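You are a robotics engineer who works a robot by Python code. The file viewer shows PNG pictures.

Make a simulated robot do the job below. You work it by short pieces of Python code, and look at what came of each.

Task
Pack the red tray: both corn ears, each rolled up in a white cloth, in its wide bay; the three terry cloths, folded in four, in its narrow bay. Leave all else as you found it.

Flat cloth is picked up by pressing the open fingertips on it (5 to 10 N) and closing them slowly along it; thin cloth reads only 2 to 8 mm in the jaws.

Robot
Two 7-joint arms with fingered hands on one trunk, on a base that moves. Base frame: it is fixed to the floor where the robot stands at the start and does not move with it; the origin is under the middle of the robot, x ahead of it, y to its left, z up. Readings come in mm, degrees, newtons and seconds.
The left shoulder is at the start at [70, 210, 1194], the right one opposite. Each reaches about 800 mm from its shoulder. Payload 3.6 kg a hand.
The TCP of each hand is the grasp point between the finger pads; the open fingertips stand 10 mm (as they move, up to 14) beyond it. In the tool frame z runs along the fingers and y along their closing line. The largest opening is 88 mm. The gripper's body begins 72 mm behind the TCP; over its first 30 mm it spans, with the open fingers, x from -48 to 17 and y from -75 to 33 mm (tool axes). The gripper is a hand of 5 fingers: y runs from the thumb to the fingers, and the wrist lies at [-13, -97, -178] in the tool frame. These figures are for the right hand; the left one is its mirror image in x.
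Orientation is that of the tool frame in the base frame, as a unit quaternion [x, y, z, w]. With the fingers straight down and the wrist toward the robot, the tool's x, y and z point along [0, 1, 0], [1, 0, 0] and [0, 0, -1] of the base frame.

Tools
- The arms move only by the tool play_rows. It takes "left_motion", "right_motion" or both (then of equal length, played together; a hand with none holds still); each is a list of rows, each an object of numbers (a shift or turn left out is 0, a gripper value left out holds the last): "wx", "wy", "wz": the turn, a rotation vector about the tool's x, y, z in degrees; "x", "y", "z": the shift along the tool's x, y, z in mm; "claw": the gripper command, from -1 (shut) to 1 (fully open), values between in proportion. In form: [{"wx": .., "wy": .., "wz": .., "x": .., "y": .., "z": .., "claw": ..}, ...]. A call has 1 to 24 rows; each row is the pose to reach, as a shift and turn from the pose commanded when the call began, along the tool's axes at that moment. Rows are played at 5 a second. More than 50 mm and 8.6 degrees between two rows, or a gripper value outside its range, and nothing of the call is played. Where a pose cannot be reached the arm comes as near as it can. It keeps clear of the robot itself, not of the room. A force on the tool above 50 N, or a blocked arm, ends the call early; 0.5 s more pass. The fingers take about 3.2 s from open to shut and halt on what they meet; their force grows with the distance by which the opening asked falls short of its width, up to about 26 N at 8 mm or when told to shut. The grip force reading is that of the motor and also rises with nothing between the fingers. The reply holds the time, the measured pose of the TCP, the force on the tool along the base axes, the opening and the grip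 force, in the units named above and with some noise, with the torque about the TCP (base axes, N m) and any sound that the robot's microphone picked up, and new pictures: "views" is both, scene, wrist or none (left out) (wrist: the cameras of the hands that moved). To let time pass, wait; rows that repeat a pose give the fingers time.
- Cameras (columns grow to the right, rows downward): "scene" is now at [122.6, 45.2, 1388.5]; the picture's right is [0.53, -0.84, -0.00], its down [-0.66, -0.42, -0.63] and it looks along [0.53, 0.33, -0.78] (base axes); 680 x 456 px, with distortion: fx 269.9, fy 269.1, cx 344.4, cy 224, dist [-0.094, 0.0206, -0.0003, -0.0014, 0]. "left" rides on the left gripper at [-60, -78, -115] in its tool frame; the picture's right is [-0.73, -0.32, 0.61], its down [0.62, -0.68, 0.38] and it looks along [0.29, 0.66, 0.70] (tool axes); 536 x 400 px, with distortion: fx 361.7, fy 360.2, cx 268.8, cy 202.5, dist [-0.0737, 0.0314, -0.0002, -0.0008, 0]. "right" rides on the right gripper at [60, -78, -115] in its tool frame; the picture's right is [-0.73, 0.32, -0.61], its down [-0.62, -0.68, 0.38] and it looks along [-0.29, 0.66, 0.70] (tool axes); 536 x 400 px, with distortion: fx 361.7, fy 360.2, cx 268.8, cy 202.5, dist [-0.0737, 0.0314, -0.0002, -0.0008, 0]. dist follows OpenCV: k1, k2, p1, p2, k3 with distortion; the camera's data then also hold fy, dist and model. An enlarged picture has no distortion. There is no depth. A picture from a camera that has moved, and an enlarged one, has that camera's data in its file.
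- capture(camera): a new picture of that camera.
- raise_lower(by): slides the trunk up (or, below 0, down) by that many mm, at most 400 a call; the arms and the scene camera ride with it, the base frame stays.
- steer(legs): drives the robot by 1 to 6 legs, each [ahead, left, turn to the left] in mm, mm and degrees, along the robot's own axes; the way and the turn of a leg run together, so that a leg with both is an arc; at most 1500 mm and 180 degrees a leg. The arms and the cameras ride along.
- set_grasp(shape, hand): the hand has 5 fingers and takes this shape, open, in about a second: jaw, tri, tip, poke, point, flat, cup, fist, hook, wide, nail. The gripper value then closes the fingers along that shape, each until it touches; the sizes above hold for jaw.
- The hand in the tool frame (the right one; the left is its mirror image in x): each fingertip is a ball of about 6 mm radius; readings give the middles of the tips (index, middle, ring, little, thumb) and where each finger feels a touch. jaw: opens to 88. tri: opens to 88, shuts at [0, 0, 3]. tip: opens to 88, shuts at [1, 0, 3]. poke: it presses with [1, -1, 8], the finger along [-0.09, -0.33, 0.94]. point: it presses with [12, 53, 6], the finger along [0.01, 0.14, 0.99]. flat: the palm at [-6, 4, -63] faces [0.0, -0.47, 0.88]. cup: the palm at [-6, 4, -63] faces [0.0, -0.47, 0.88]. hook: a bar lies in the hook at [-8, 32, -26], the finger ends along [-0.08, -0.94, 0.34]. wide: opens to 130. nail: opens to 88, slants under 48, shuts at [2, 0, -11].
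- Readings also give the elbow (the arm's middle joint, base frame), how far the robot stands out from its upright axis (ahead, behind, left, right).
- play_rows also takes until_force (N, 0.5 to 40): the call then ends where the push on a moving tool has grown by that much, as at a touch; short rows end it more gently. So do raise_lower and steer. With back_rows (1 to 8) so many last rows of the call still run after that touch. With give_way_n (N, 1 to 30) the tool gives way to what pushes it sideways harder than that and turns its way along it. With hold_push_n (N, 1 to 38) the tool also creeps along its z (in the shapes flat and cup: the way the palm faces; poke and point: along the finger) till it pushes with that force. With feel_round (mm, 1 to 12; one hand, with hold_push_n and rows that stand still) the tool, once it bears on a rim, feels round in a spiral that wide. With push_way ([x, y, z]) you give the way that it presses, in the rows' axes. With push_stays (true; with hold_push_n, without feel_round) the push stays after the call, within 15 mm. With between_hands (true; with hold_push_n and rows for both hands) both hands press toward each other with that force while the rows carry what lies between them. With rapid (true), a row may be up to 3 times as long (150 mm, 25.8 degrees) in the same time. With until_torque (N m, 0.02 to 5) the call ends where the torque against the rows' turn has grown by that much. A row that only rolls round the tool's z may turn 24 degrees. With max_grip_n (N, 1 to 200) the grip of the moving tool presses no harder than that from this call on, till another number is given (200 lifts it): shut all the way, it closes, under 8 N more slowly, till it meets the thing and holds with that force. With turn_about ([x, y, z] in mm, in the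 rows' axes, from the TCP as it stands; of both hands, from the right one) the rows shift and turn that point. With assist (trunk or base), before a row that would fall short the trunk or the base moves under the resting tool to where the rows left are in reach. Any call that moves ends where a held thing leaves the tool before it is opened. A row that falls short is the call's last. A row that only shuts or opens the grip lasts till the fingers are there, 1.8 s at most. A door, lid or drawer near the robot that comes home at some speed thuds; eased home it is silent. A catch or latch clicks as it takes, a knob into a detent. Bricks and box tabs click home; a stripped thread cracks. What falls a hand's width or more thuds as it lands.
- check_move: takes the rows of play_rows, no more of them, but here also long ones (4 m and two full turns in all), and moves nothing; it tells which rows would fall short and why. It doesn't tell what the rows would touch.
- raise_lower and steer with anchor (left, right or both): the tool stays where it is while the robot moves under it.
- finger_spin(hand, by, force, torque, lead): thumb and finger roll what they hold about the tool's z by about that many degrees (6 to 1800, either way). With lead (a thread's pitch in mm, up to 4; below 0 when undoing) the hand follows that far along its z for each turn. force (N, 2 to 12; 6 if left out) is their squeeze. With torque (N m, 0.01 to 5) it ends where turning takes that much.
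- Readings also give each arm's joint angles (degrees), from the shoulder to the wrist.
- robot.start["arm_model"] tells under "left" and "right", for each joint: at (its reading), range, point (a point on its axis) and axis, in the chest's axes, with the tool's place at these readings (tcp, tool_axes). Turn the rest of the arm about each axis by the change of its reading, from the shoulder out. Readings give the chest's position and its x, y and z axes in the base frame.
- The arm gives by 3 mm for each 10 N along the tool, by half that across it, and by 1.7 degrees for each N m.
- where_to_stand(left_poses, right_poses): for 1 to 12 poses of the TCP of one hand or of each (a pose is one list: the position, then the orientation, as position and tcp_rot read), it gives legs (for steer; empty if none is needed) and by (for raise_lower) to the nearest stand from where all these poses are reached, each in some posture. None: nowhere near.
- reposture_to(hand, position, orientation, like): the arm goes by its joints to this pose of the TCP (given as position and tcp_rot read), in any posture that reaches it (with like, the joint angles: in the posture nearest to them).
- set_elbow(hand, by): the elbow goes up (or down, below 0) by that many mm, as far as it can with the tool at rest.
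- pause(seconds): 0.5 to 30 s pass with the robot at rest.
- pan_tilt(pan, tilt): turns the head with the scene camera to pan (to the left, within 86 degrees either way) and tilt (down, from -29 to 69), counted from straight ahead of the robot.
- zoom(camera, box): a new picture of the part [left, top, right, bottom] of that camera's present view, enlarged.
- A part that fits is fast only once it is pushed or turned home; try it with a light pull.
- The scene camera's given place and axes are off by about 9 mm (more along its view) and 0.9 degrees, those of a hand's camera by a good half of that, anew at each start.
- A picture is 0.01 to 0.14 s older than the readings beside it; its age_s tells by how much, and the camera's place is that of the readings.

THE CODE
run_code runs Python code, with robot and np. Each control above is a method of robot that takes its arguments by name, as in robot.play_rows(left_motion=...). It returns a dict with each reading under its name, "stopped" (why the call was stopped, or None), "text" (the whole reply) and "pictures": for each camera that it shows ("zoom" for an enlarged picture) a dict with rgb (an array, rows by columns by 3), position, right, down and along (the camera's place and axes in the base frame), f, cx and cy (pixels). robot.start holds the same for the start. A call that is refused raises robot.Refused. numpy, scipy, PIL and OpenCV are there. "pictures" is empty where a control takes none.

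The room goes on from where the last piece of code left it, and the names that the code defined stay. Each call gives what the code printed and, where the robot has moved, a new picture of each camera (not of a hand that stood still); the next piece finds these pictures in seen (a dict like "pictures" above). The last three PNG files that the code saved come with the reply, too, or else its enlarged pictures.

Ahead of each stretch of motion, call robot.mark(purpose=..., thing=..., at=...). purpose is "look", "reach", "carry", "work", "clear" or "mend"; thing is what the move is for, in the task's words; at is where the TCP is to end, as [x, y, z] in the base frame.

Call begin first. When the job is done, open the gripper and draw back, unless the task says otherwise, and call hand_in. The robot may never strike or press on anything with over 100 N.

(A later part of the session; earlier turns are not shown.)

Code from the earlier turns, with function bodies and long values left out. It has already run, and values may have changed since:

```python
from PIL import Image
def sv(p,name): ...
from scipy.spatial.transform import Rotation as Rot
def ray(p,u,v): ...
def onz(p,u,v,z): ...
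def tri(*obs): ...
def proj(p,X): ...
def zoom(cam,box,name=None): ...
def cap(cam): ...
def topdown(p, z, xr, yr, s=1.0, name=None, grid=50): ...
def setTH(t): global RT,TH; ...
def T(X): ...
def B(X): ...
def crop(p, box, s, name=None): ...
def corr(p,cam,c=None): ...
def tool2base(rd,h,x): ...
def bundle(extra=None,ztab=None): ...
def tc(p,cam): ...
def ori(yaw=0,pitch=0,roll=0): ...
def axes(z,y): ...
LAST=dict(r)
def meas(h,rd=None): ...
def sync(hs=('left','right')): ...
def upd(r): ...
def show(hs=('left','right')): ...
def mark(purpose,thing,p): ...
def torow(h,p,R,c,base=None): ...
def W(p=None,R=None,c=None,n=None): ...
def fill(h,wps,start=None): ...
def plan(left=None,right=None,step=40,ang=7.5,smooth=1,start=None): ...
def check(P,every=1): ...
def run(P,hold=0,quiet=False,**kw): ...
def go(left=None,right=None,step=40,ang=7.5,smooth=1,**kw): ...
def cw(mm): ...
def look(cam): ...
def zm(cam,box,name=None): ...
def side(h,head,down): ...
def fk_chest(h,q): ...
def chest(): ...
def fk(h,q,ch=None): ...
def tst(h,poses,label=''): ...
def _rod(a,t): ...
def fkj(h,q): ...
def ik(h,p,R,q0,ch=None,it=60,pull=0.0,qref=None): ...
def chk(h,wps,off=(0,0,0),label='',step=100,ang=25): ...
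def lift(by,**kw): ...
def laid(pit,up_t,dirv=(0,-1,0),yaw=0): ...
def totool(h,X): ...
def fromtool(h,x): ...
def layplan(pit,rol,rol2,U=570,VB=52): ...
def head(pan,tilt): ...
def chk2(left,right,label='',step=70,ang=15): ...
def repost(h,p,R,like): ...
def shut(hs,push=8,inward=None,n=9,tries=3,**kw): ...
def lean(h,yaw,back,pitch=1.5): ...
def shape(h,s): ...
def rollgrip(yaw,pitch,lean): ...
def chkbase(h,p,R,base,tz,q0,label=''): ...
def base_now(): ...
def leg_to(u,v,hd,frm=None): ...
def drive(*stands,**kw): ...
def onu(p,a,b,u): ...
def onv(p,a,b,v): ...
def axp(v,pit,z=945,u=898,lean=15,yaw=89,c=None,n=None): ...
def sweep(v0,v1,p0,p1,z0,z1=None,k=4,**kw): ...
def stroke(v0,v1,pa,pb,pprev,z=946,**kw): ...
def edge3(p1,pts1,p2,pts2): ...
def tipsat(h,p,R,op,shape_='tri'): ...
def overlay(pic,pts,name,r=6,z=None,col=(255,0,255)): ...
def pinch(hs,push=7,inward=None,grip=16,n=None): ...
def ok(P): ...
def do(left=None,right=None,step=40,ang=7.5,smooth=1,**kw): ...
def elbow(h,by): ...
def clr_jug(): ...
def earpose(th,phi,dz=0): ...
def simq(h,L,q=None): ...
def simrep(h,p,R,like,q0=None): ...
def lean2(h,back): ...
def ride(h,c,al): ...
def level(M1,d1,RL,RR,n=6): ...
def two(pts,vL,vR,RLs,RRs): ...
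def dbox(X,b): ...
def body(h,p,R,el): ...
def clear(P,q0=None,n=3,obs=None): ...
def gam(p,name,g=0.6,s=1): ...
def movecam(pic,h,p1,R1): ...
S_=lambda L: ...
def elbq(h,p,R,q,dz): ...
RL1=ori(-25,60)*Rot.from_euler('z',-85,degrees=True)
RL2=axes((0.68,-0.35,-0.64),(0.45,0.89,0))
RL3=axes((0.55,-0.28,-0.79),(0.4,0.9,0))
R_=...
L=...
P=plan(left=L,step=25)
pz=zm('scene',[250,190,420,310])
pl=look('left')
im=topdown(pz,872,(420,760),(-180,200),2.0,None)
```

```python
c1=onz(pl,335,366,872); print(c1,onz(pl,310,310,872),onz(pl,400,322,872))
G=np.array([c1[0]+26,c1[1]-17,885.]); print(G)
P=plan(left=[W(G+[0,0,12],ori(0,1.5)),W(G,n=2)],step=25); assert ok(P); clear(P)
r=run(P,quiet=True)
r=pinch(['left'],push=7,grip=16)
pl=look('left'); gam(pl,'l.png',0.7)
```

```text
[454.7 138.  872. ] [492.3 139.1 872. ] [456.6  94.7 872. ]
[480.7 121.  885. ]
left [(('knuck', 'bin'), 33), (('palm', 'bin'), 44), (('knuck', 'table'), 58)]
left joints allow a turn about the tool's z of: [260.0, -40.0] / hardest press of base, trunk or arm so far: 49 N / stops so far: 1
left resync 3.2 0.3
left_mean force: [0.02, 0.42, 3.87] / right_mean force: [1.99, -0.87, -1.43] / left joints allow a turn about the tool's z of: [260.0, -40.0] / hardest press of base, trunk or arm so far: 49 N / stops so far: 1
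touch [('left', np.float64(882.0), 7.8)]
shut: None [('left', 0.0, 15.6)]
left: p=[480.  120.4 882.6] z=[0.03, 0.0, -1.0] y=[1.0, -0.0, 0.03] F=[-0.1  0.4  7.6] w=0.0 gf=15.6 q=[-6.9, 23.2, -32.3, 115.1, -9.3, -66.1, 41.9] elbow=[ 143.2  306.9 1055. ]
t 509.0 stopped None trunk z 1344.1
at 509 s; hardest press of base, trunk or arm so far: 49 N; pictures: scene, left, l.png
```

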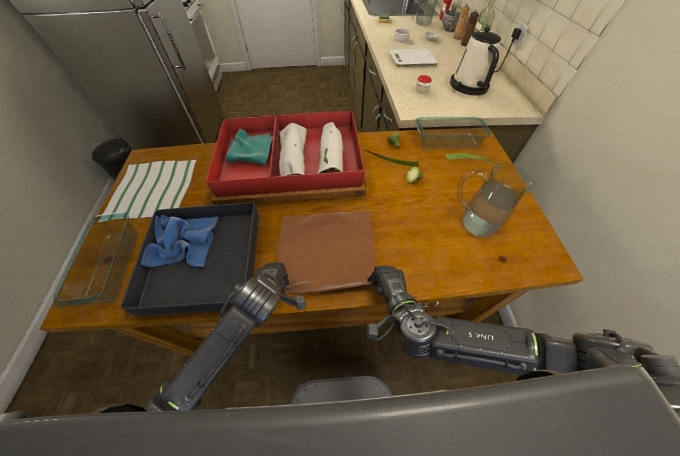

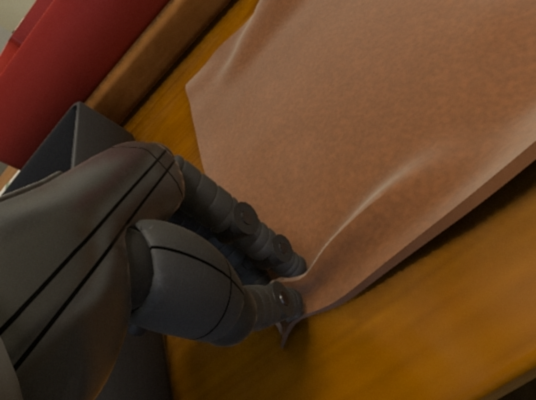

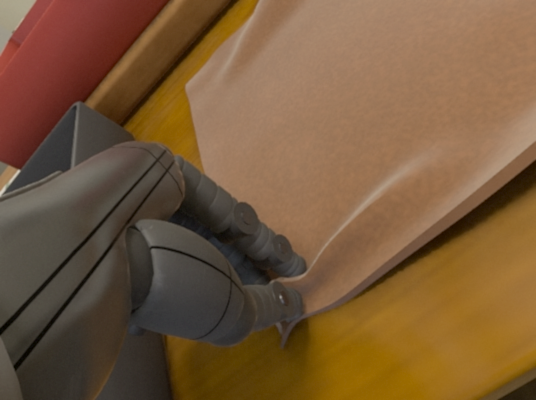

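```python
L=[W([482,120,905],ori(0,6),n=2),W([505,119,975],ori(0,15,-5))]
R_=[W([472,-108,920]),W([492,-108,992],ori(0,20,15))]
P=plan(L,R_,step=18,ang=5); assert ok(P); clear(P); print(simq('left',P['left'])[-1],simq('right',P['right'])[-1])
mark('work','brown terry cloth',[665,5,895])
r=run(P,hold=1)
pz=zm('scene',[250,190,420,310]); gam(pz,'z.png',0.7)
im=topdown(pz,872,(500,760),(-180,200),2.0,None); Image.fromarray(im).save('t.png')
```

```text
left [(('knuck', 'bin'), 37), (('palm', 'bin'), 48), (('knuck', 'table'), 65)]
right [(('palm', 'table'), 62), (('knuck', 'table'), 67), (('heel', 'table'), 86)]
(array([ -7.8,  26.2, -28.7, 128.1, -10.8, -63.6,  43.6]), np.float64(0.00015465876315915619), array([ 139.4,  323. , 1062.1])) (array([ 23. ,  50.6, -70.9, 130.8, -18.5, -63.4,  91.1]), np.float64(0.0022790168260157194), array([ 244.3, -439.8, 1148.9]))
left joints allow a turn about the tool's z of: [300.0, -40.0] / right joints allow a turn about the tool's z of: [20.0, -300.0] / hardest press of base, trunk or arm so far: 49 N / stops so far: 1
left: p=[504.9 119.3 972.6] z=[0.26, -0.09, -0.96] y=[0.97, 0.01, 0.26] F=[ 0.1 -1.8  0.4] w=0.0 gf=15.6 q=[-8.8, 25.5, -28.2, 128.2, -11.6, -63.0, 43.5] elbow=[ 134.6  320.7 1061. ]
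right: p=[ 490.4 -108.4  992.5] z=[0.33, 0.26, -0.91] y=[0.94, -0.0, 0.34] F=[ 1.7 -1.2 -1.6] w=0.0 gf=17.1 q=[23.3, 51.1, -71.9, 131.6, -19.1, -64.0, 92.0] elbow=[ 244.9 -441.5 1151. ]
t 511.1 stopped None trunk z 1343.9
at 511 s; hardest press of base, trunk or arm so far: 49 N; pictures: scene, right, left, z.png, t.png
```

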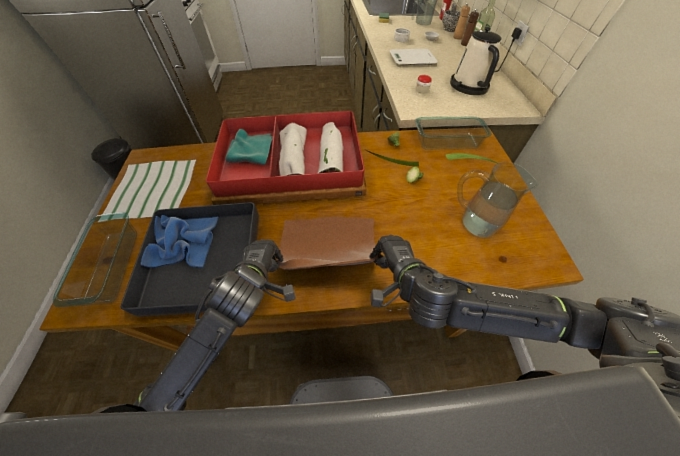

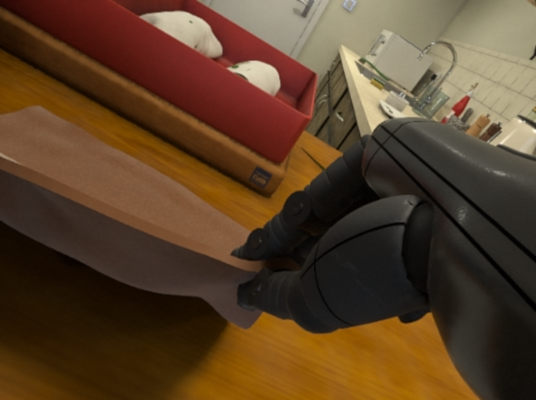

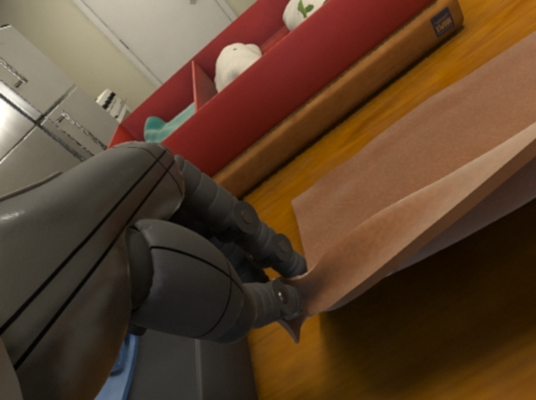

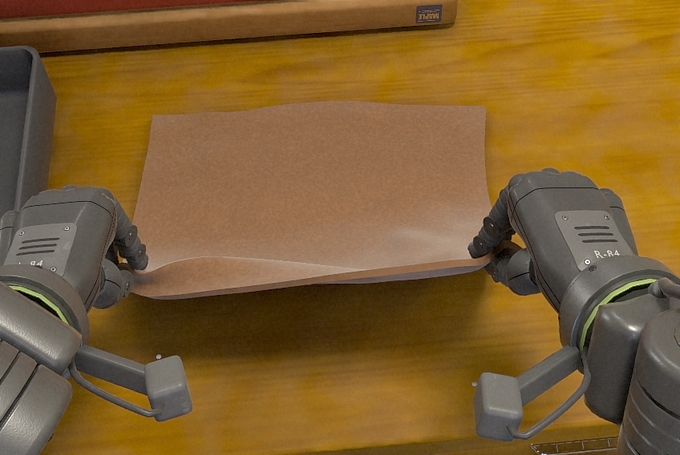

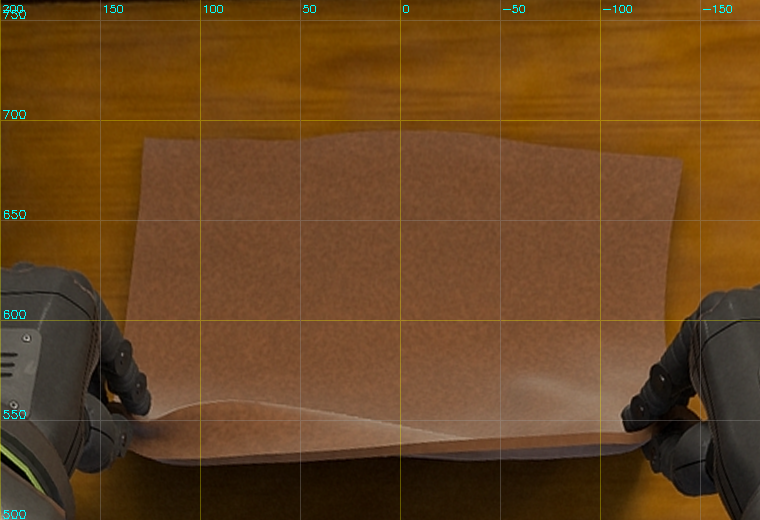

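```python
L=[W([556,116,968],ori(-2,10,-5)),W([603,113,928],ori(-2,5,-5)),W([634,111,897],ori(-2,0,-5)),W(n=1)]
R_=[W([556,-112,988],ori(-2,12,15)),W([610,-115,937],ori(-2,5,15)),W([644,-117,899],ori(-2,0,15)),W()]
P=plan(L,R_,step=16,ang=5); assert ok(P); clear(P); print(simq('left',P['left'])[-1],simq('right',P['right'])[-1])
r=run(P)
pz=zm('scene',[260,195,400,285]); gam(pz,'z.png',0.7)
im=topdown(pz,872,(500,760),(-180,200),2.0,None); Image.fromarray(im).save('t.png')
```

```text
left [(('knuck', 'bin'), 41), (('palm', 'bin'), 51), (('knuck', 'table'), 67)]
right [(('knuck', 'table'), 62), (('palm', 'table'), 74), (('knuck', 'trayF'), 106)]
(array([ 19.5,  16.6, -31.2,  86.9,  10. , -60.8,  31.6]), np.float64(1.4820900525889264e-05), array([ 276.6,  273.5, 1071.4])) (array([ 43.7,  33.7, -72.9,  84.3,  24.6, -45. ,  71.1]), np.float64(3.162606334424501e-05), array([ 345.5, -367.4, 1154. ]))
left joints allow a turn about the tool's z of: [110.0, -40.0] / right joints allow a turn about the tool's z of: [110.0, -30.0] / hardest press of base, trunk or arm so far: 49 N / stops so far: 1
left: p=[633.8 111.5 894.8] z=[-0.0, -0.09, -1.0] y=[1.0, -0.03, 0.0] F=[-0.8  0.2  1.8] w=0.0 gf=16.5 q=[19.1, 16.9, -31.3, 87.5, 9.7, -60.7, 32.3] elbow=[ 273.7  275.9 1070. ]
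right: p=[ 643.1 -117.6  899.2] z=[0.01, 0.26, -0.96] y=[1.0, -0.03, -0.0] F=[ 1.7 -0.8 -1.1] w=0.0 gf=16.4 q=[42.8, 34.2, -71.8, 85.4, 24.5, -45.3, 70.5] elbow=[ 341.6 -369.7 1153. ]
t 514.0 stopped None trunk z 1343.8
at 514 s; hardest press of base, trunk or arm so far: 49 N; pictures: scene, right, left, z.png, t.png
```

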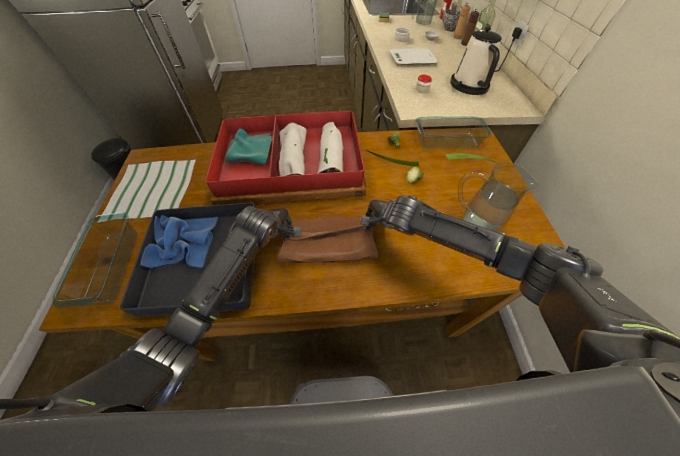

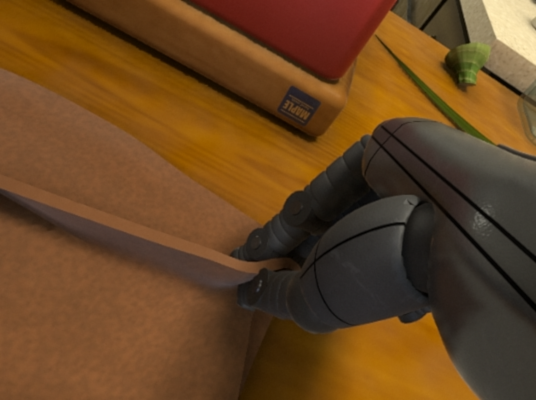

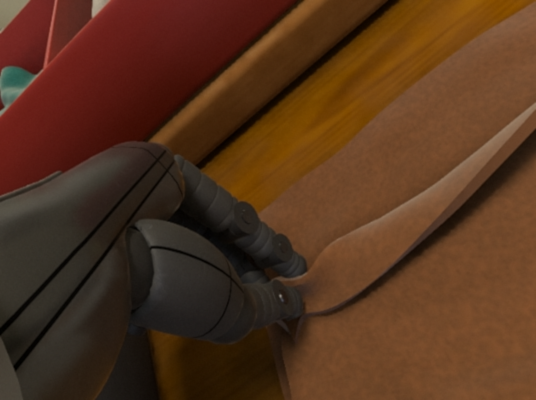

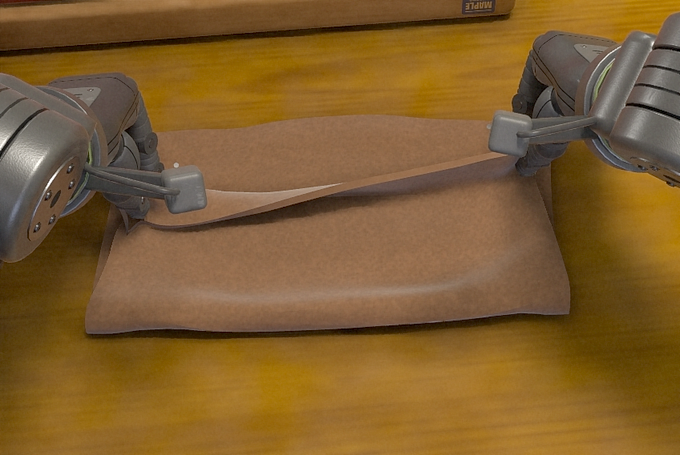

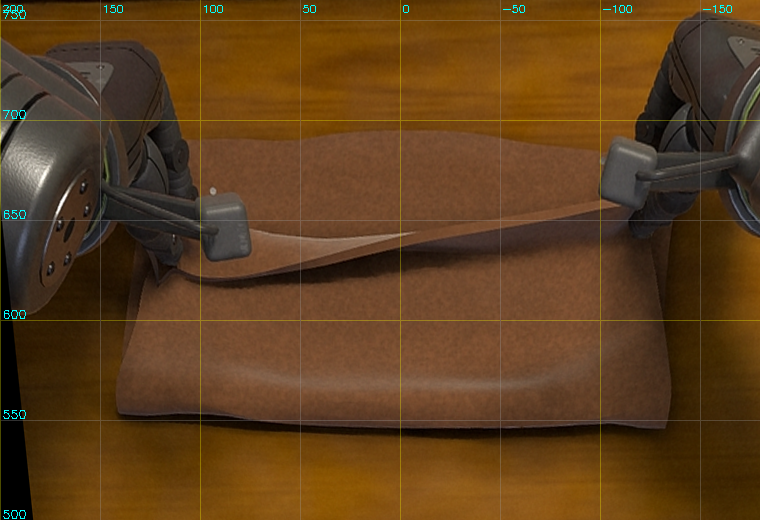

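```python
L=[W([642,112,899],c=cw(26),n=5),W([658,120,912],c=cw(30),n=3),W([660,128,950],c=cw(36),n=2),W([610,125,1010],ori(-30,4,0),cw(52),n=3)]
R_=[W([649,-118,901],c=cw(26)),W([665,-128,914],c=cw(30)),W([660,-145,950],c=cw(36)),W([545,-190,1075],ori(25,14,5),cw(40))]
P=plan(L,R_,step=30); assert ok(P); clear(P); print(simq('right',P['right'])[-1])
mark('clear','brown terry cloth',[610,125,1010])
r=run(P)
pz=zm('scene',[260,195,400,285]); gam(pz,'z.png',0.7)
im=topdown(pz,876,(500,760),(-180,200),2.0,None); Image.fromarray(im).save('t.png')
```

```text
left [(('knuck', 'bin'), 41), (('palm', 'bin'), 51), (('knuck', 'table'), 67)]
right [(('knuck', 'table'), 62), (('palm', 'table'), 74), (('knuck', 'trayF'), 93)]
(array([ 49.9,  71. , -71.3, 129.4,  34. , -40.2,  51.4]), np.float64(0.011529065339866047), array([ 256.2, -501.5, 1269.4]))
left joints allow a turn about the tool's z of: [130.0, -30.0] / right joints allow a turn about the tool's z of: [40.0, -20.0] / hardest press of base, trunk or arm so far: 49 N / stops so far: 1
left: p=[ 609.6  126.1 1007.7] z=[0.06, -0.03, -1.0] y=[0.87, -0.5, 0.07] F=[ 0.1 -0.1 -0.1] w=50.8 gf=0.1 q=[23.4, 31.6, -31.0, 107.3, 35.2, -68.0, 7.8] elbow=[ 282.6  349.2 1107. ]
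right: p=[ 543.2 -191.1 1075.5] z=[0.18, 0.18, -0.97] y=[0.88, 0.41, 0.24] F=[ 1.2 -1.7 -0.9] w=39.6 gf=0.1 q=[48.9, 71.3, -70.2, 129.9, 34.4, -40.5, 51.0] elbow=[ 252.1 -501.6 1270. ]
t 518.4 stopped None trunk z 1344.2
at 518 s; hardest press of base, trunk or arm so far: 49 N; pictures: scene, right, left, z.png, t.png
```

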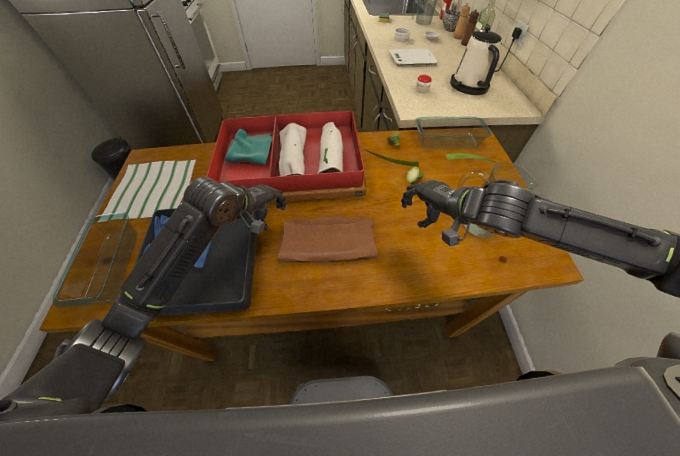

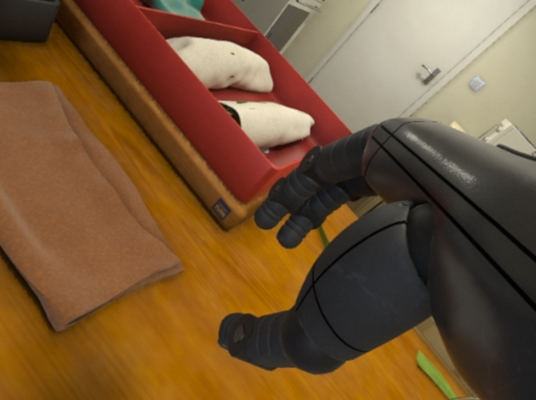

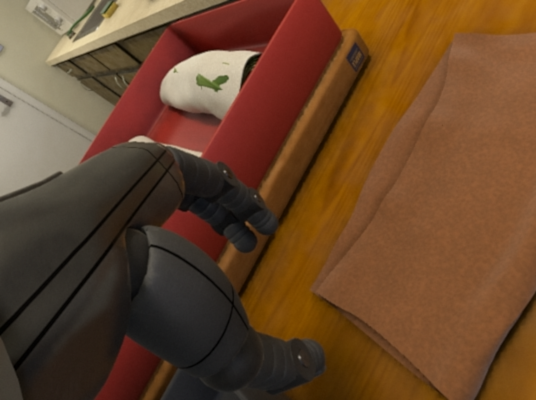

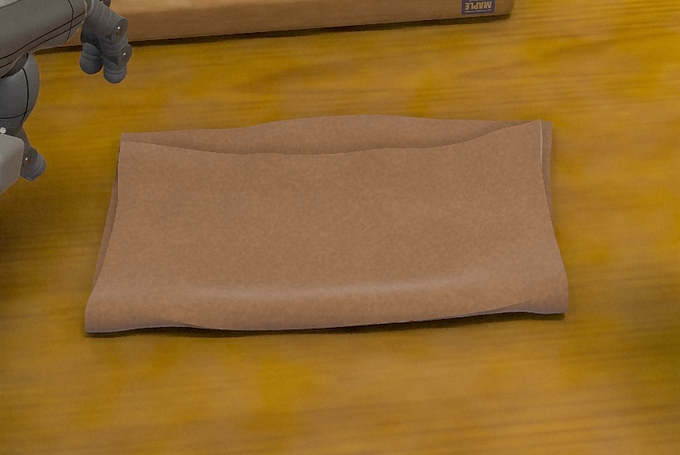

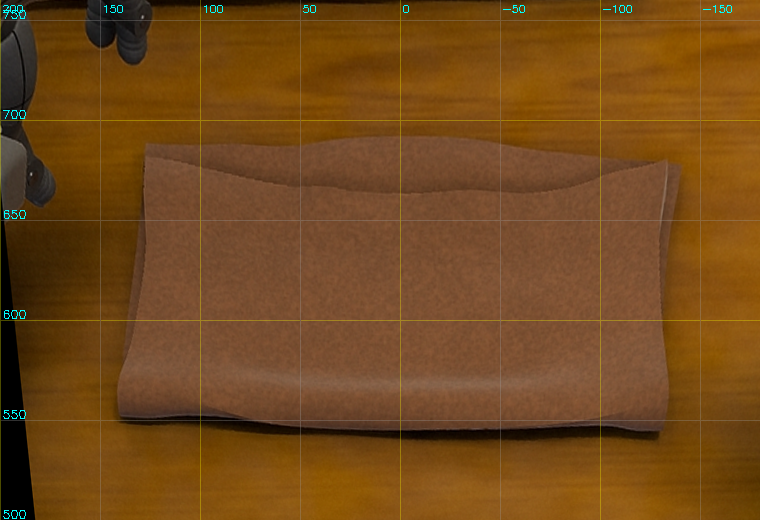

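```python
Cc=np.array([609,1,889.]); Rc=ori(-91.5,1.5)
L=[W([608,25,955],ori(-78,2),cw(54)),W(Cc+[0,0,22],Rc),W(Cc,n=3)]
P=plan(left=L,step=35); assert ok(P); clear(P)
mark('reach','brown terry cloth',Cc)
r=run(P,quiet=True)
r=go(left=[W(n=5)],hold_push_n=8,quiet=True)
print('touch',meas('left')[0],T(LAST['left_ft_force']))
assert LAST['left_ft_force'][2]>5
r=shut(['left'],8,n=12,max_grip_n=18)
pz=zm('scene',[260,195,400,285]); gam(pz,'z.png',0.7)
pr=look('right'); gam(pr,'r.png',0.7)
```

```text
left [(('knuck', 'table'), 62), (('palm', 'table'), 70), (('heel', 'table'), 105)]
left joints allow a turn about the tool's z of: [30.0, -110.0] / hardest press of base, trunk or arm so far: 49 N / stops so far: 1
left resync 4.1 0.3
left_mean force: [-0.61, -0.13, 5.44] / right_mean force: [1.51, -1.19, -0.88] / left joints allow a turn about the tool's z of: [30.0, -110.0] / hardest press of base, trunk or arm so far: 49 N / stops so far: 1
touch [609.4   1.5 884.9] [-0.4  1.2  7.9]
shut: None [('left', 10.8, 17.5)]
left: p=[609.2   0.  884.4] z=[-0.0, -0.03, -1.0] y=[-0.02, -1.0, 0.03] F=[-0.1 -2.9  8.8] w=10.8 gf=17.5 q=[41.1, 10.1, -48.3, 54.8, 73.1, -65.2, -72.1] elbow=[ 368.7  233.  1127. ]
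t 525.7 stopped None trunk z 1344.2
at 526 s; hardest press of base, trunk or arm so far: 49 N; pictures: scene, left, z.png, r.png
```

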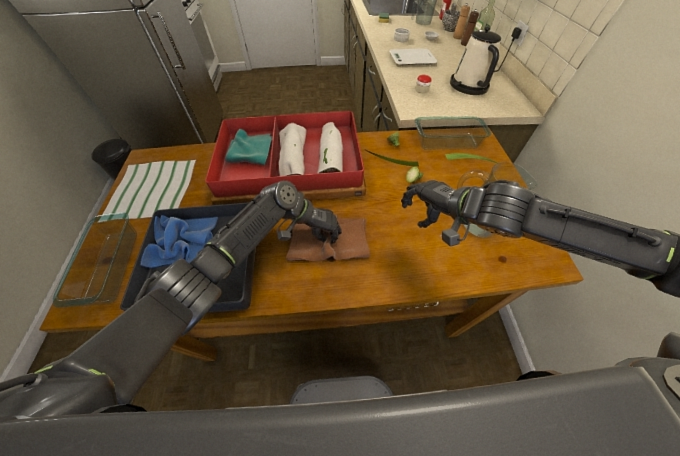

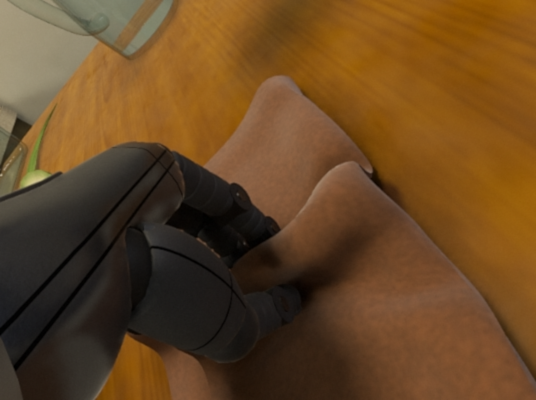

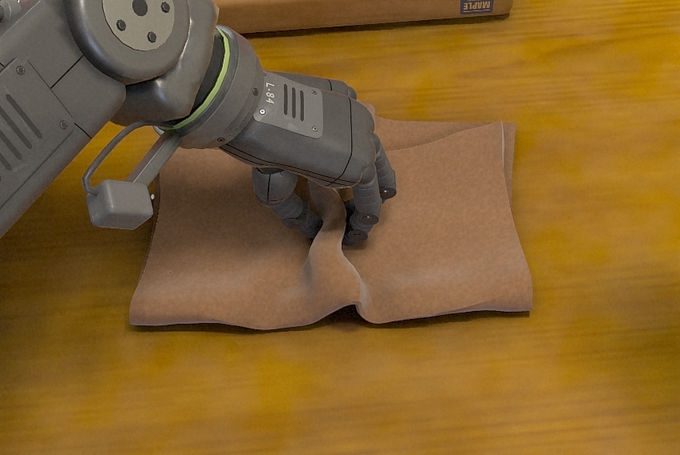

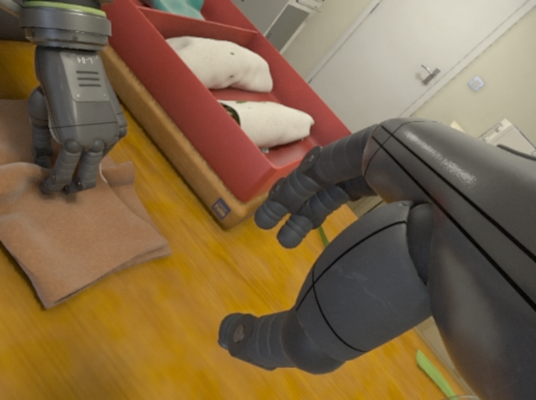

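```python
mark('carry','brown terry cloth',[830,255,940])
do(left=[W([609,0,905],Rc,n=3),W([609,0,1020],n=8),W([612,20,1075],ori(-80,3),n=4)],hold=1)
pz=zm('scene',[255,160,385,270]); gam(pz,'z.png',0.7)
pr=look('right'); gam(pr,'r.png',0.7)
```

```text
left joints allow a turn about the tool's z of: [60.0, -170.0] / hardest press of base, trunk or arm so far: 49 N / stops so far: 1
left: p=[ 611.7   21.5 1072.4] z=[0.01, -0.05, -1.0] y=[0.17, -0.98, 0.05] F=[-0.5 -0.1 -0.7] w=4.0 gf=17.8 q=[56.3, 29.3, -58.2, 89.5, 81.1, -67.5, -33.0] elbow=[ 394.2  328.6 1202. ]
t 529.2 stopped None trunk z 1343.8
at 530 s; hardest press of base, trunk or arm so far: 49 N; pictures: scene, left, z.png, r.png
```

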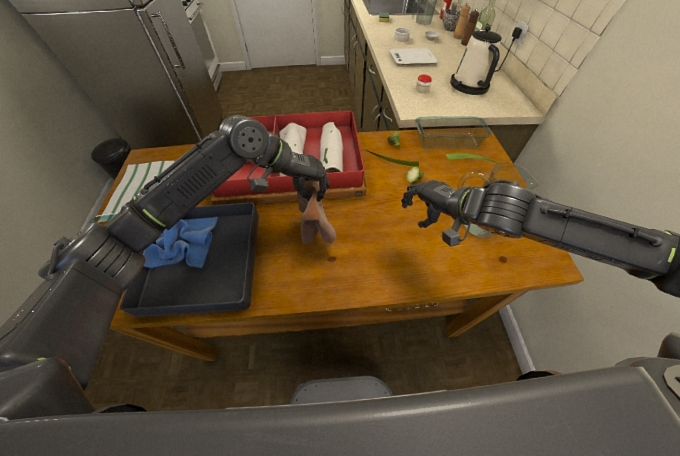

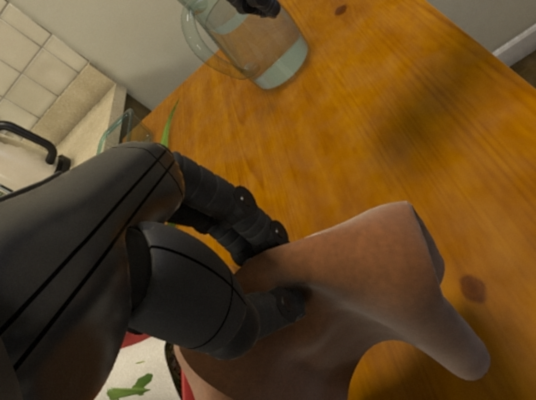

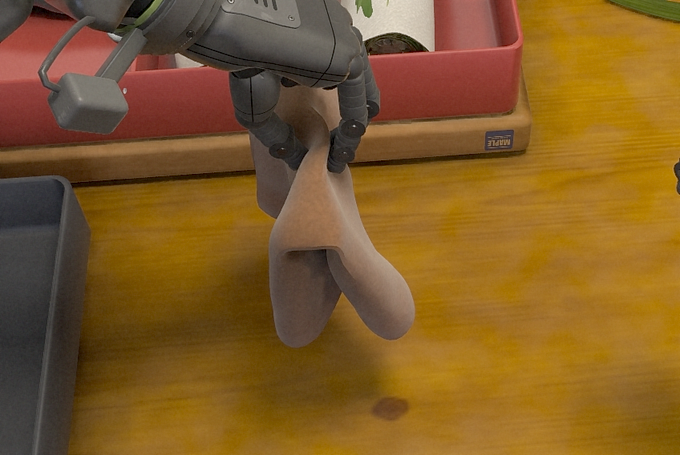

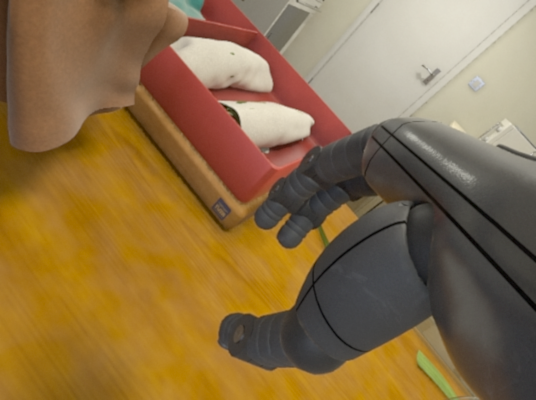

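```python
H3=np.array([645,345,1155.])
L=[W([625,140,1130],ori(-38,16)),W(H3,ori(16,32))]
P=plan(left=L,step=30,ang=6); assert ok(P); print(simq('left',P['left'])[-1])
r=run(P,quiet=True)
r=drive((230,45,-16))
show()
ps=look('scene'); pz=zm('scene',[115,135,255,265]); gam(pz,'z.png',0.7)
topdown(ps,977,(740,1110),(-150,400),1.5,'t.png')
```

```text
(array([ 19.9,  63.4, -24.6, 120.7,   7.5, -62.3,  65.4]), np.float64(0.007475201317240035), array([ 230.6,  468.8, 1213.9]))
left joints allow a turn about the tool's z of: [50.0, -20.0] / hardest press of base, trunk or arm so far: 49 N / stops so far: 1
base [229.5  48.5 -16.2] None
['hardest press of base, trunk or arm so far: 49 N', 'stops so far: 1']
left: p=[ 866.5  233.3 1153.3] z=[0.53, 0.0, -0.85] y=[0.85, 0.0, 0.53] F=[ 0.6 -2.2  0.2] w=1.6 gf=17.9 q=[19.0, 63.1, -24.0, 121.0, 6.9, -62.6, 65.3] elbow=[ 501.   467.1 1212. ]
right: p=[ 622.  -254.7 1076.2] z=[0.23, 0.12, -0.97] y=[0.96, 0.15, 0.24] F=[ 1.3 -1.2 -1.2] w=39.6 gf=0.1 q=[48.7, 71.5, -70.2, 129.9, 34.0, -40.2, 51.2] elbow=[ 257.  -472.9 1270. ]
t 537.6 stopped None trunk z 1344.3
at 538 s; hardest press of base, trunk or arm so far: 49 N; pictures: scene, right, left, z.png, t.png
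```

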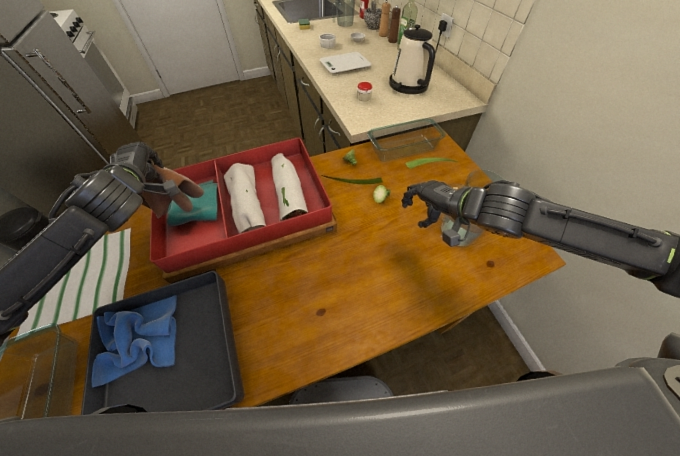

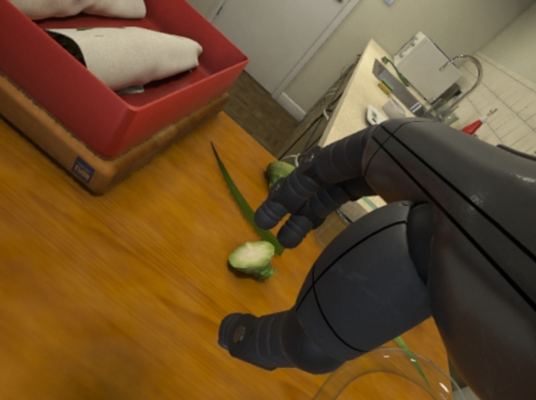

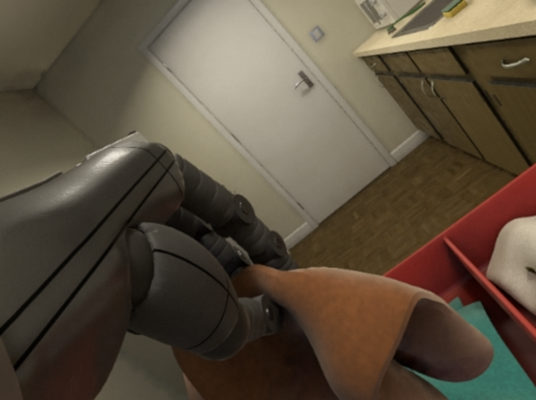

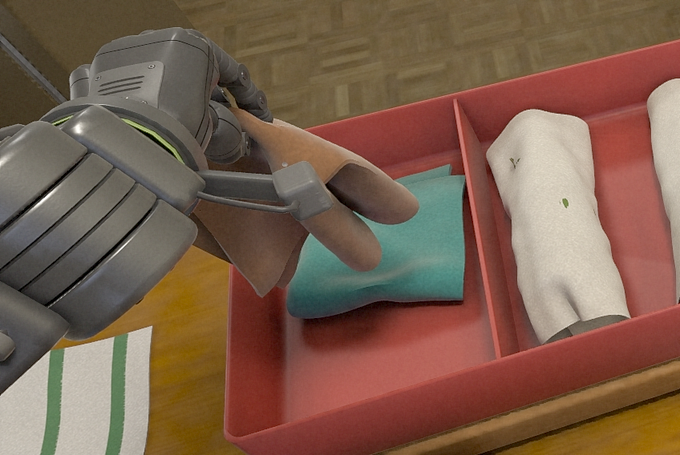

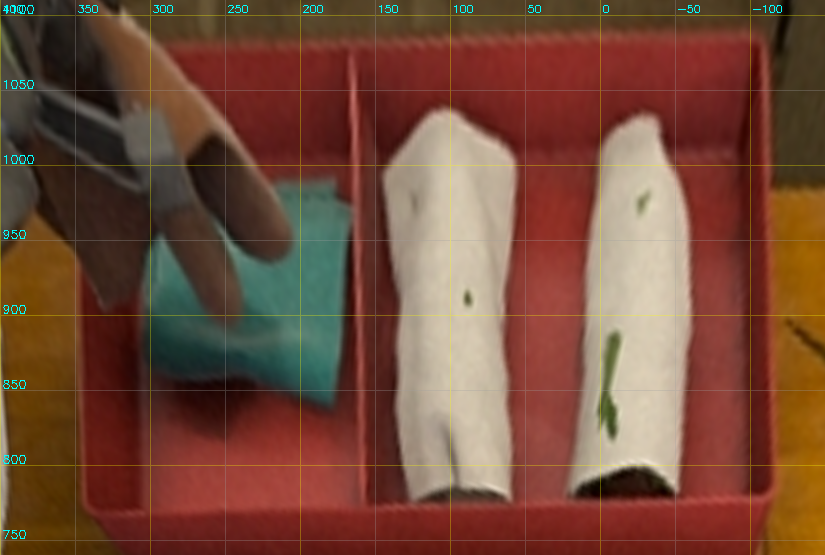

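```python
L=[W([945,247,1120],ori(0,32)),W([965,247,1090],ori(0,32),n=2),W([955,247,1068],ori(0,31),n=2),W([920,247,1042],ori(0,27),n=3),W([885,247,1003],ori(0,19),n=3)]
P=plan(left=L,step=25); assert ok(P); clear(P)
r=run(P,hold=1)
pz=zm('scene',[150,165,240,250]); gam(pz,'z.png')
pl=look('left'); gam(pl,'l.png',s=1.4)
```

```text
left [(('palm', 'trayF'), 72), (('heel', 'trayF'), 84), (('knuck', 'trayL'), 86)]
left joints allow a turn about the tool's z of: [40.0, -40.0] / hardest press of base, trunk or arm so far: 49 N / stops so far: 1
left: p=[ 885.6  247.3 1002.4] z=[0.33, -0.0, -0.95] y=[0.95, -0.0, 0.33] F=[ 0.7 -1.3  0.2] w=1.7 gf=17.3 q=[17.9, 54.0, -31.1, 99.6, 8.9, -50.1, 60.1] elbow=[ 502.   436.7 1169. ]
t 542.0 stopped None trunk z 1344.1
at 543 s; hardest press of base, trunk or arm so far: 49 N; pictures: scene, left, z.png, l.png
```

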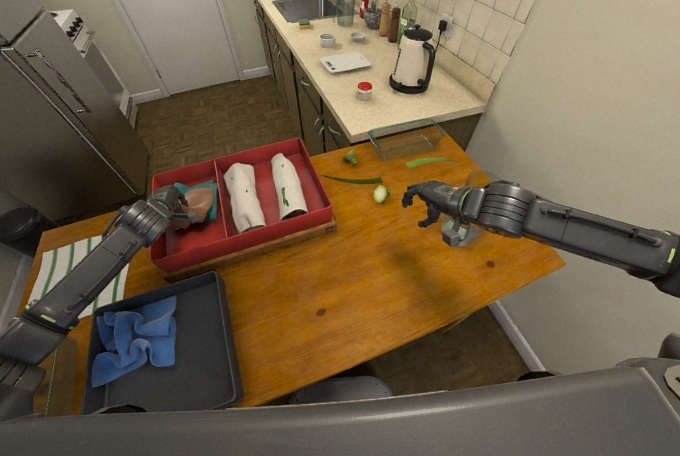

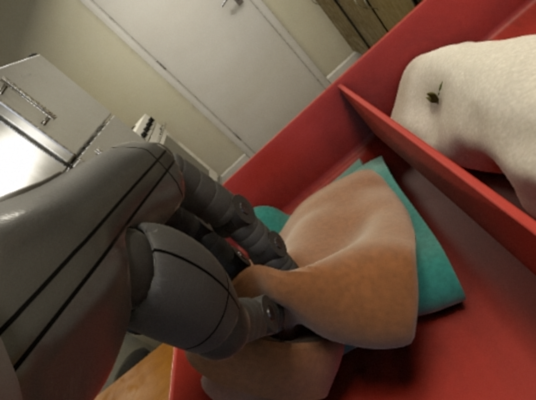

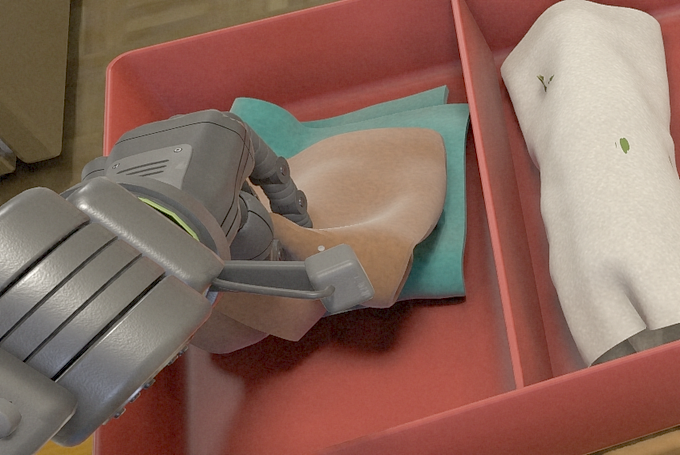

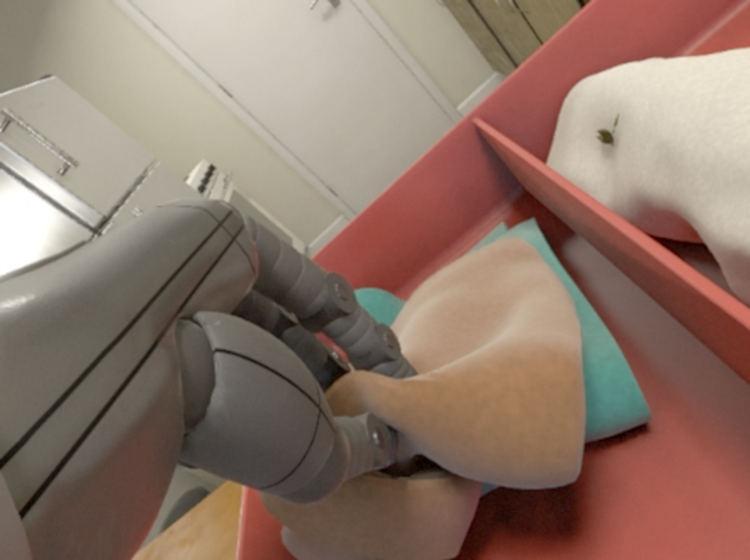

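```python
pz=zm('scene',[165,200,215,240]); gam(pz,'z.png',0.5)
plz=zm('left',[170,250,430,400]); gam(plz,'l.png',0.5)
pr=look('right'); gam(crop(pr,[0,0,200,130],3),'r.png',0.6)
```

```text
at 544 s; hardest press of base, trunk or arm so far: 49 N; pictures: z.png, l.png, r.png
```

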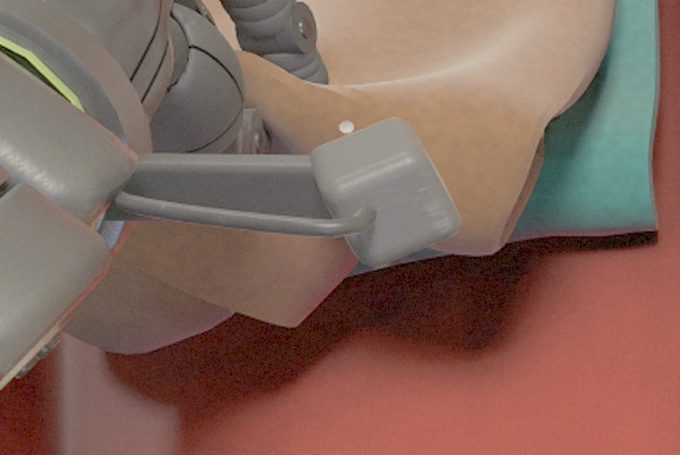

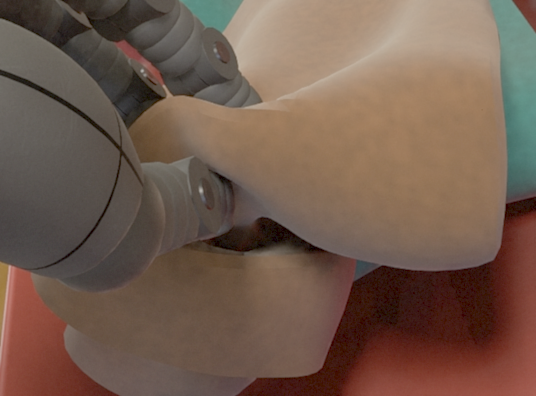

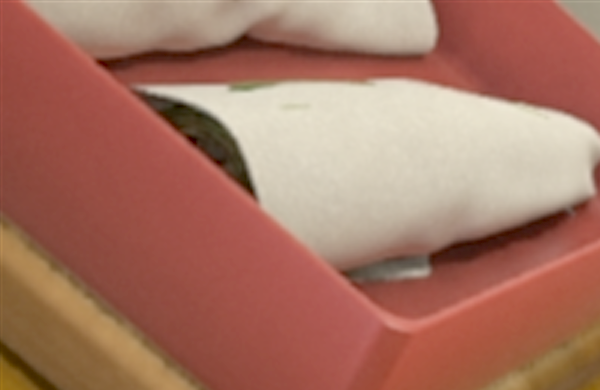

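```python
L=[W([895,247,1060],ori(0,20)),W([880,247,1130],ori(0,22)),W([800,247,1135],ori(0,22)),W([725,247,1120],ori(0,20)),W([722,247,1085],ori(0,16),n=3)]
P=plan(left=L,step=28); assert ok(P); clear(P); print(simq('left',P['left'])[-1], min(q[5] for q,e,el in simq('left',P['left'])))
mark('mend','brown terry cloth',[900,247,950])
r=run(P,hold=1)
pz=zm('scene',[120,190,240,300]); gam(pz,'z.png')
pr=look('right'); gam(pr,'r.png',0.7)
```

```text
left [(('palm', 'trayF'), 97), (('knuck', 'trayL'), 108), (('heel', 'trayF'), 109)]
(array([ -7.7,  85.9, -19.9, 141.5,  10.1, -66.8,  89.8]), np.float64(0.00028805371735902974), array([ 463.5,  515.9, 1309.2])) -67.10978533091397
left joints allow a turn about the tool's z of: [340.0, -10.0] / hardest press of base, trunk or arm so far: 49 N / stops so far: 1
left: p=[ 722.8  246.6 1084.8] z=[0.27, -0.0, -0.96] y=[0.96, -0.0, 0.27] F=[ 0.7 -1.1  0.1] w=1.7 gf=17.4 q=[-5.9, 86.2, -21.6, 141.4, 10.6, -66.6, 89.8] elbow=[ 462.8  516.1 1311. ]
t 547.2 stopped None trunk z 1344.2
at 548 s; hardest press of base, trunk or arm so far: 49 N; pictures: scene, left, z.png, r.png
```

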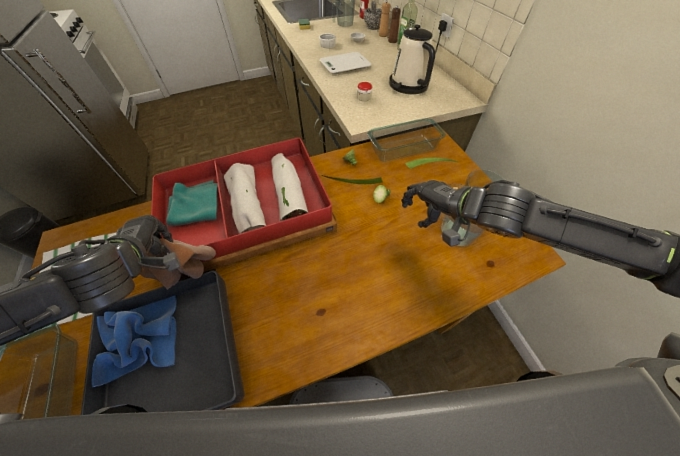

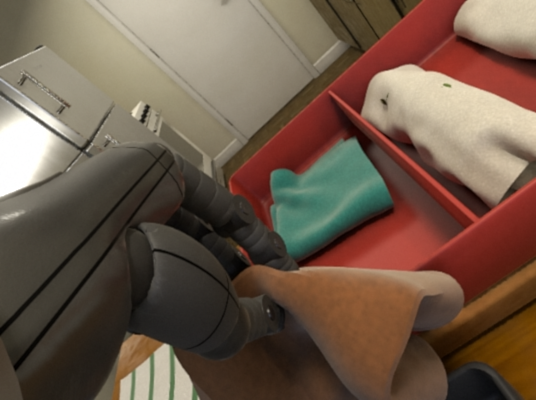

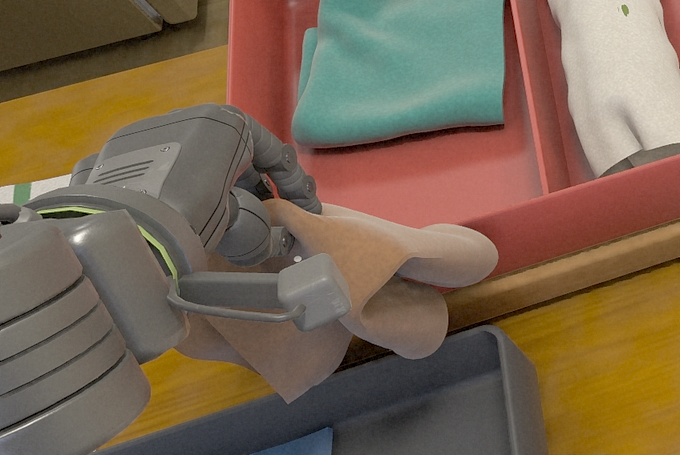

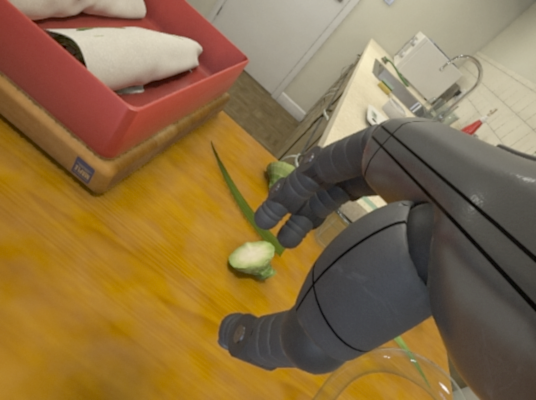

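```python
L=[W([750,247,1055],ori(0,13)),W([790,247,1025],ori(0,8)),W([850,247,990],ori(0,0))]
P=plan(left=L,step=16); assert ok(P); clear(P); print(simq('left',P['left'])[-1])
r=run(P,hold=1)
pz=zm('scene',[140,190,240,285]); gam(pz,'z.png')
pr=look('right'); gam(crop(pr,[0,0,200,130],3),'r.png',0.6)
```

```text
left [(('palm', 'trayF'), 68), (('knuck', 'trayF'), 75), (('knuck', 'trayL'), 77)]
(array([ 24.2,  55.1, -33.6,  98.3,  31.6, -63.5,  48. ]), np.float64(0.0012963081622175666), array([ 519.1,  434.8, 1182.2]))
left joints allow a turn about the tool's z of: [100.0, -30.0] / hardest press of base, trunk or arm so far: 49 N / stops so far: 1
left: p=[850.6 246.5 989.7] z=[-0.0, -0.0, -1.0] y=[1.0, -0.0, -0.0] F=[-0.5 -0.1 -0.2] w=1.8 gf=18.2 q=[23.9, 55.2, -33.2, 98.5, 32.0, -63.5, 47.7] elbow=[ 518.2  435.4 1182. ]
t 551.3 stopped None trunk z 1344.2
at 551 s; hardest press of base, trunk or arm so far: 49 N; pictures: scene, left, z.png, r.png
```

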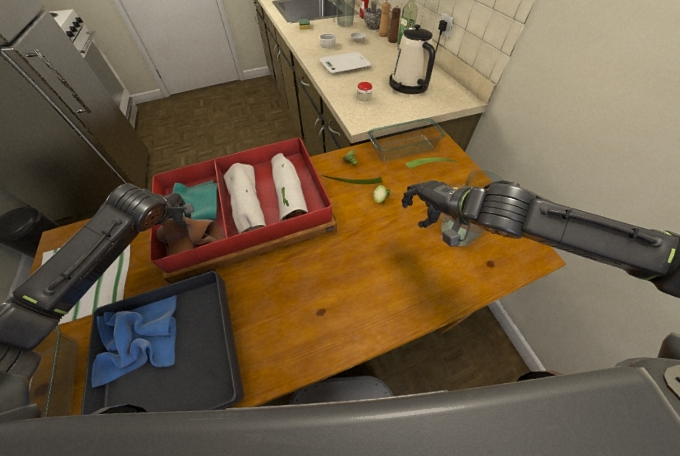

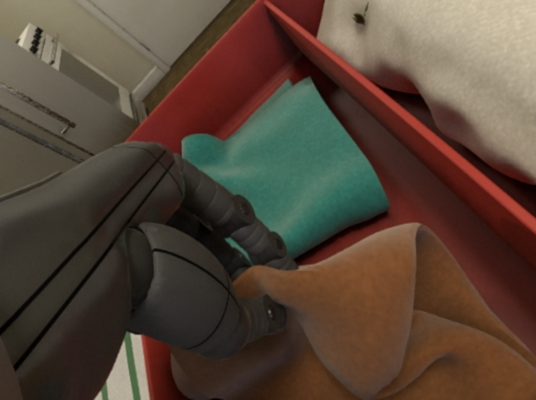

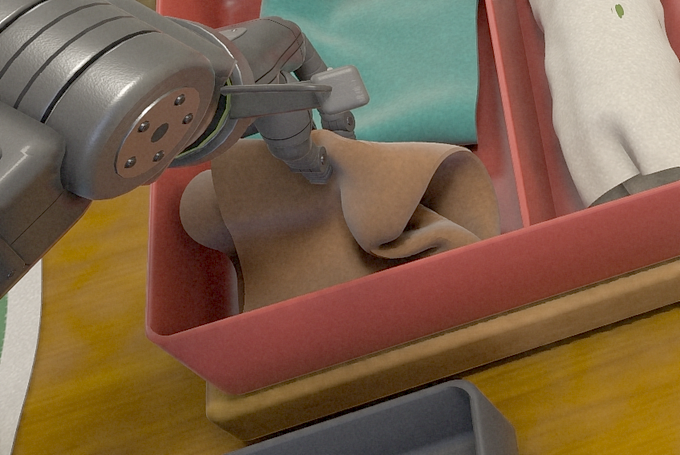

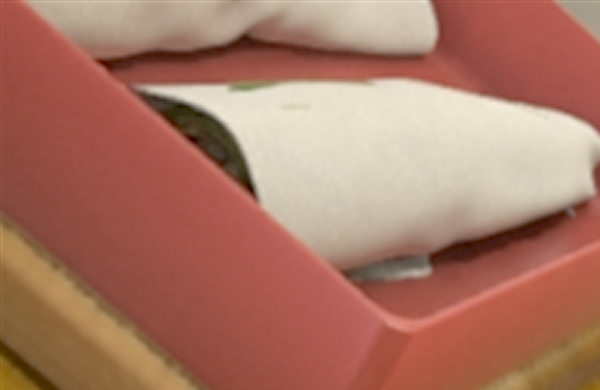

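```python
L=[W([882,249,965],ori(0,-5)),W([903,250,951],ori(0,-10))]
P=plan(left=L,step=12); assert ok(P); clear(P); print(simq('left',P['left'])[-1])
r=run(P,hold=1)
pz=zm('scene',[140,180,240,275]); gam(pz,'z.png')
pl=look('left'); gam(pl,'l.png',s=1.4)
```

```text
left [(('knuck', 'trayL'), 49), (('palm', 'trayL'), 64), (('palm', 'trayF'), 66)]
(array([ 38.3,  43.2, -37.8,  70.1,  40.3, -63.6,  30.3]), np.float64(0.0036528231343647944), array([ 569. ,  372.8, 1173.2]))
left joints allow a turn about the tool's z of: [60.0, -80.0] / hardest press of base, trunk or arm so far: 49 N / stops so far: 1
left: p=[904.4 249.6 950.5] z=[-0.18, -0.0, -0.98] y=[0.98, -0.0, -0.18] F=[-1.4  0.7  0.3] w=1.1 gf=17.9 q=[38.1, 43.1, -37.3, 70.1, 40.4, -63.8, 29.8] elbow=[ 567.3  373.  1173. ]
t 553.1 stopped None trunk z 1344.2
at 554 s; hardest press of base, trunk or arm so far: 49 N; pictures: scene, left, z.png, l.png
```

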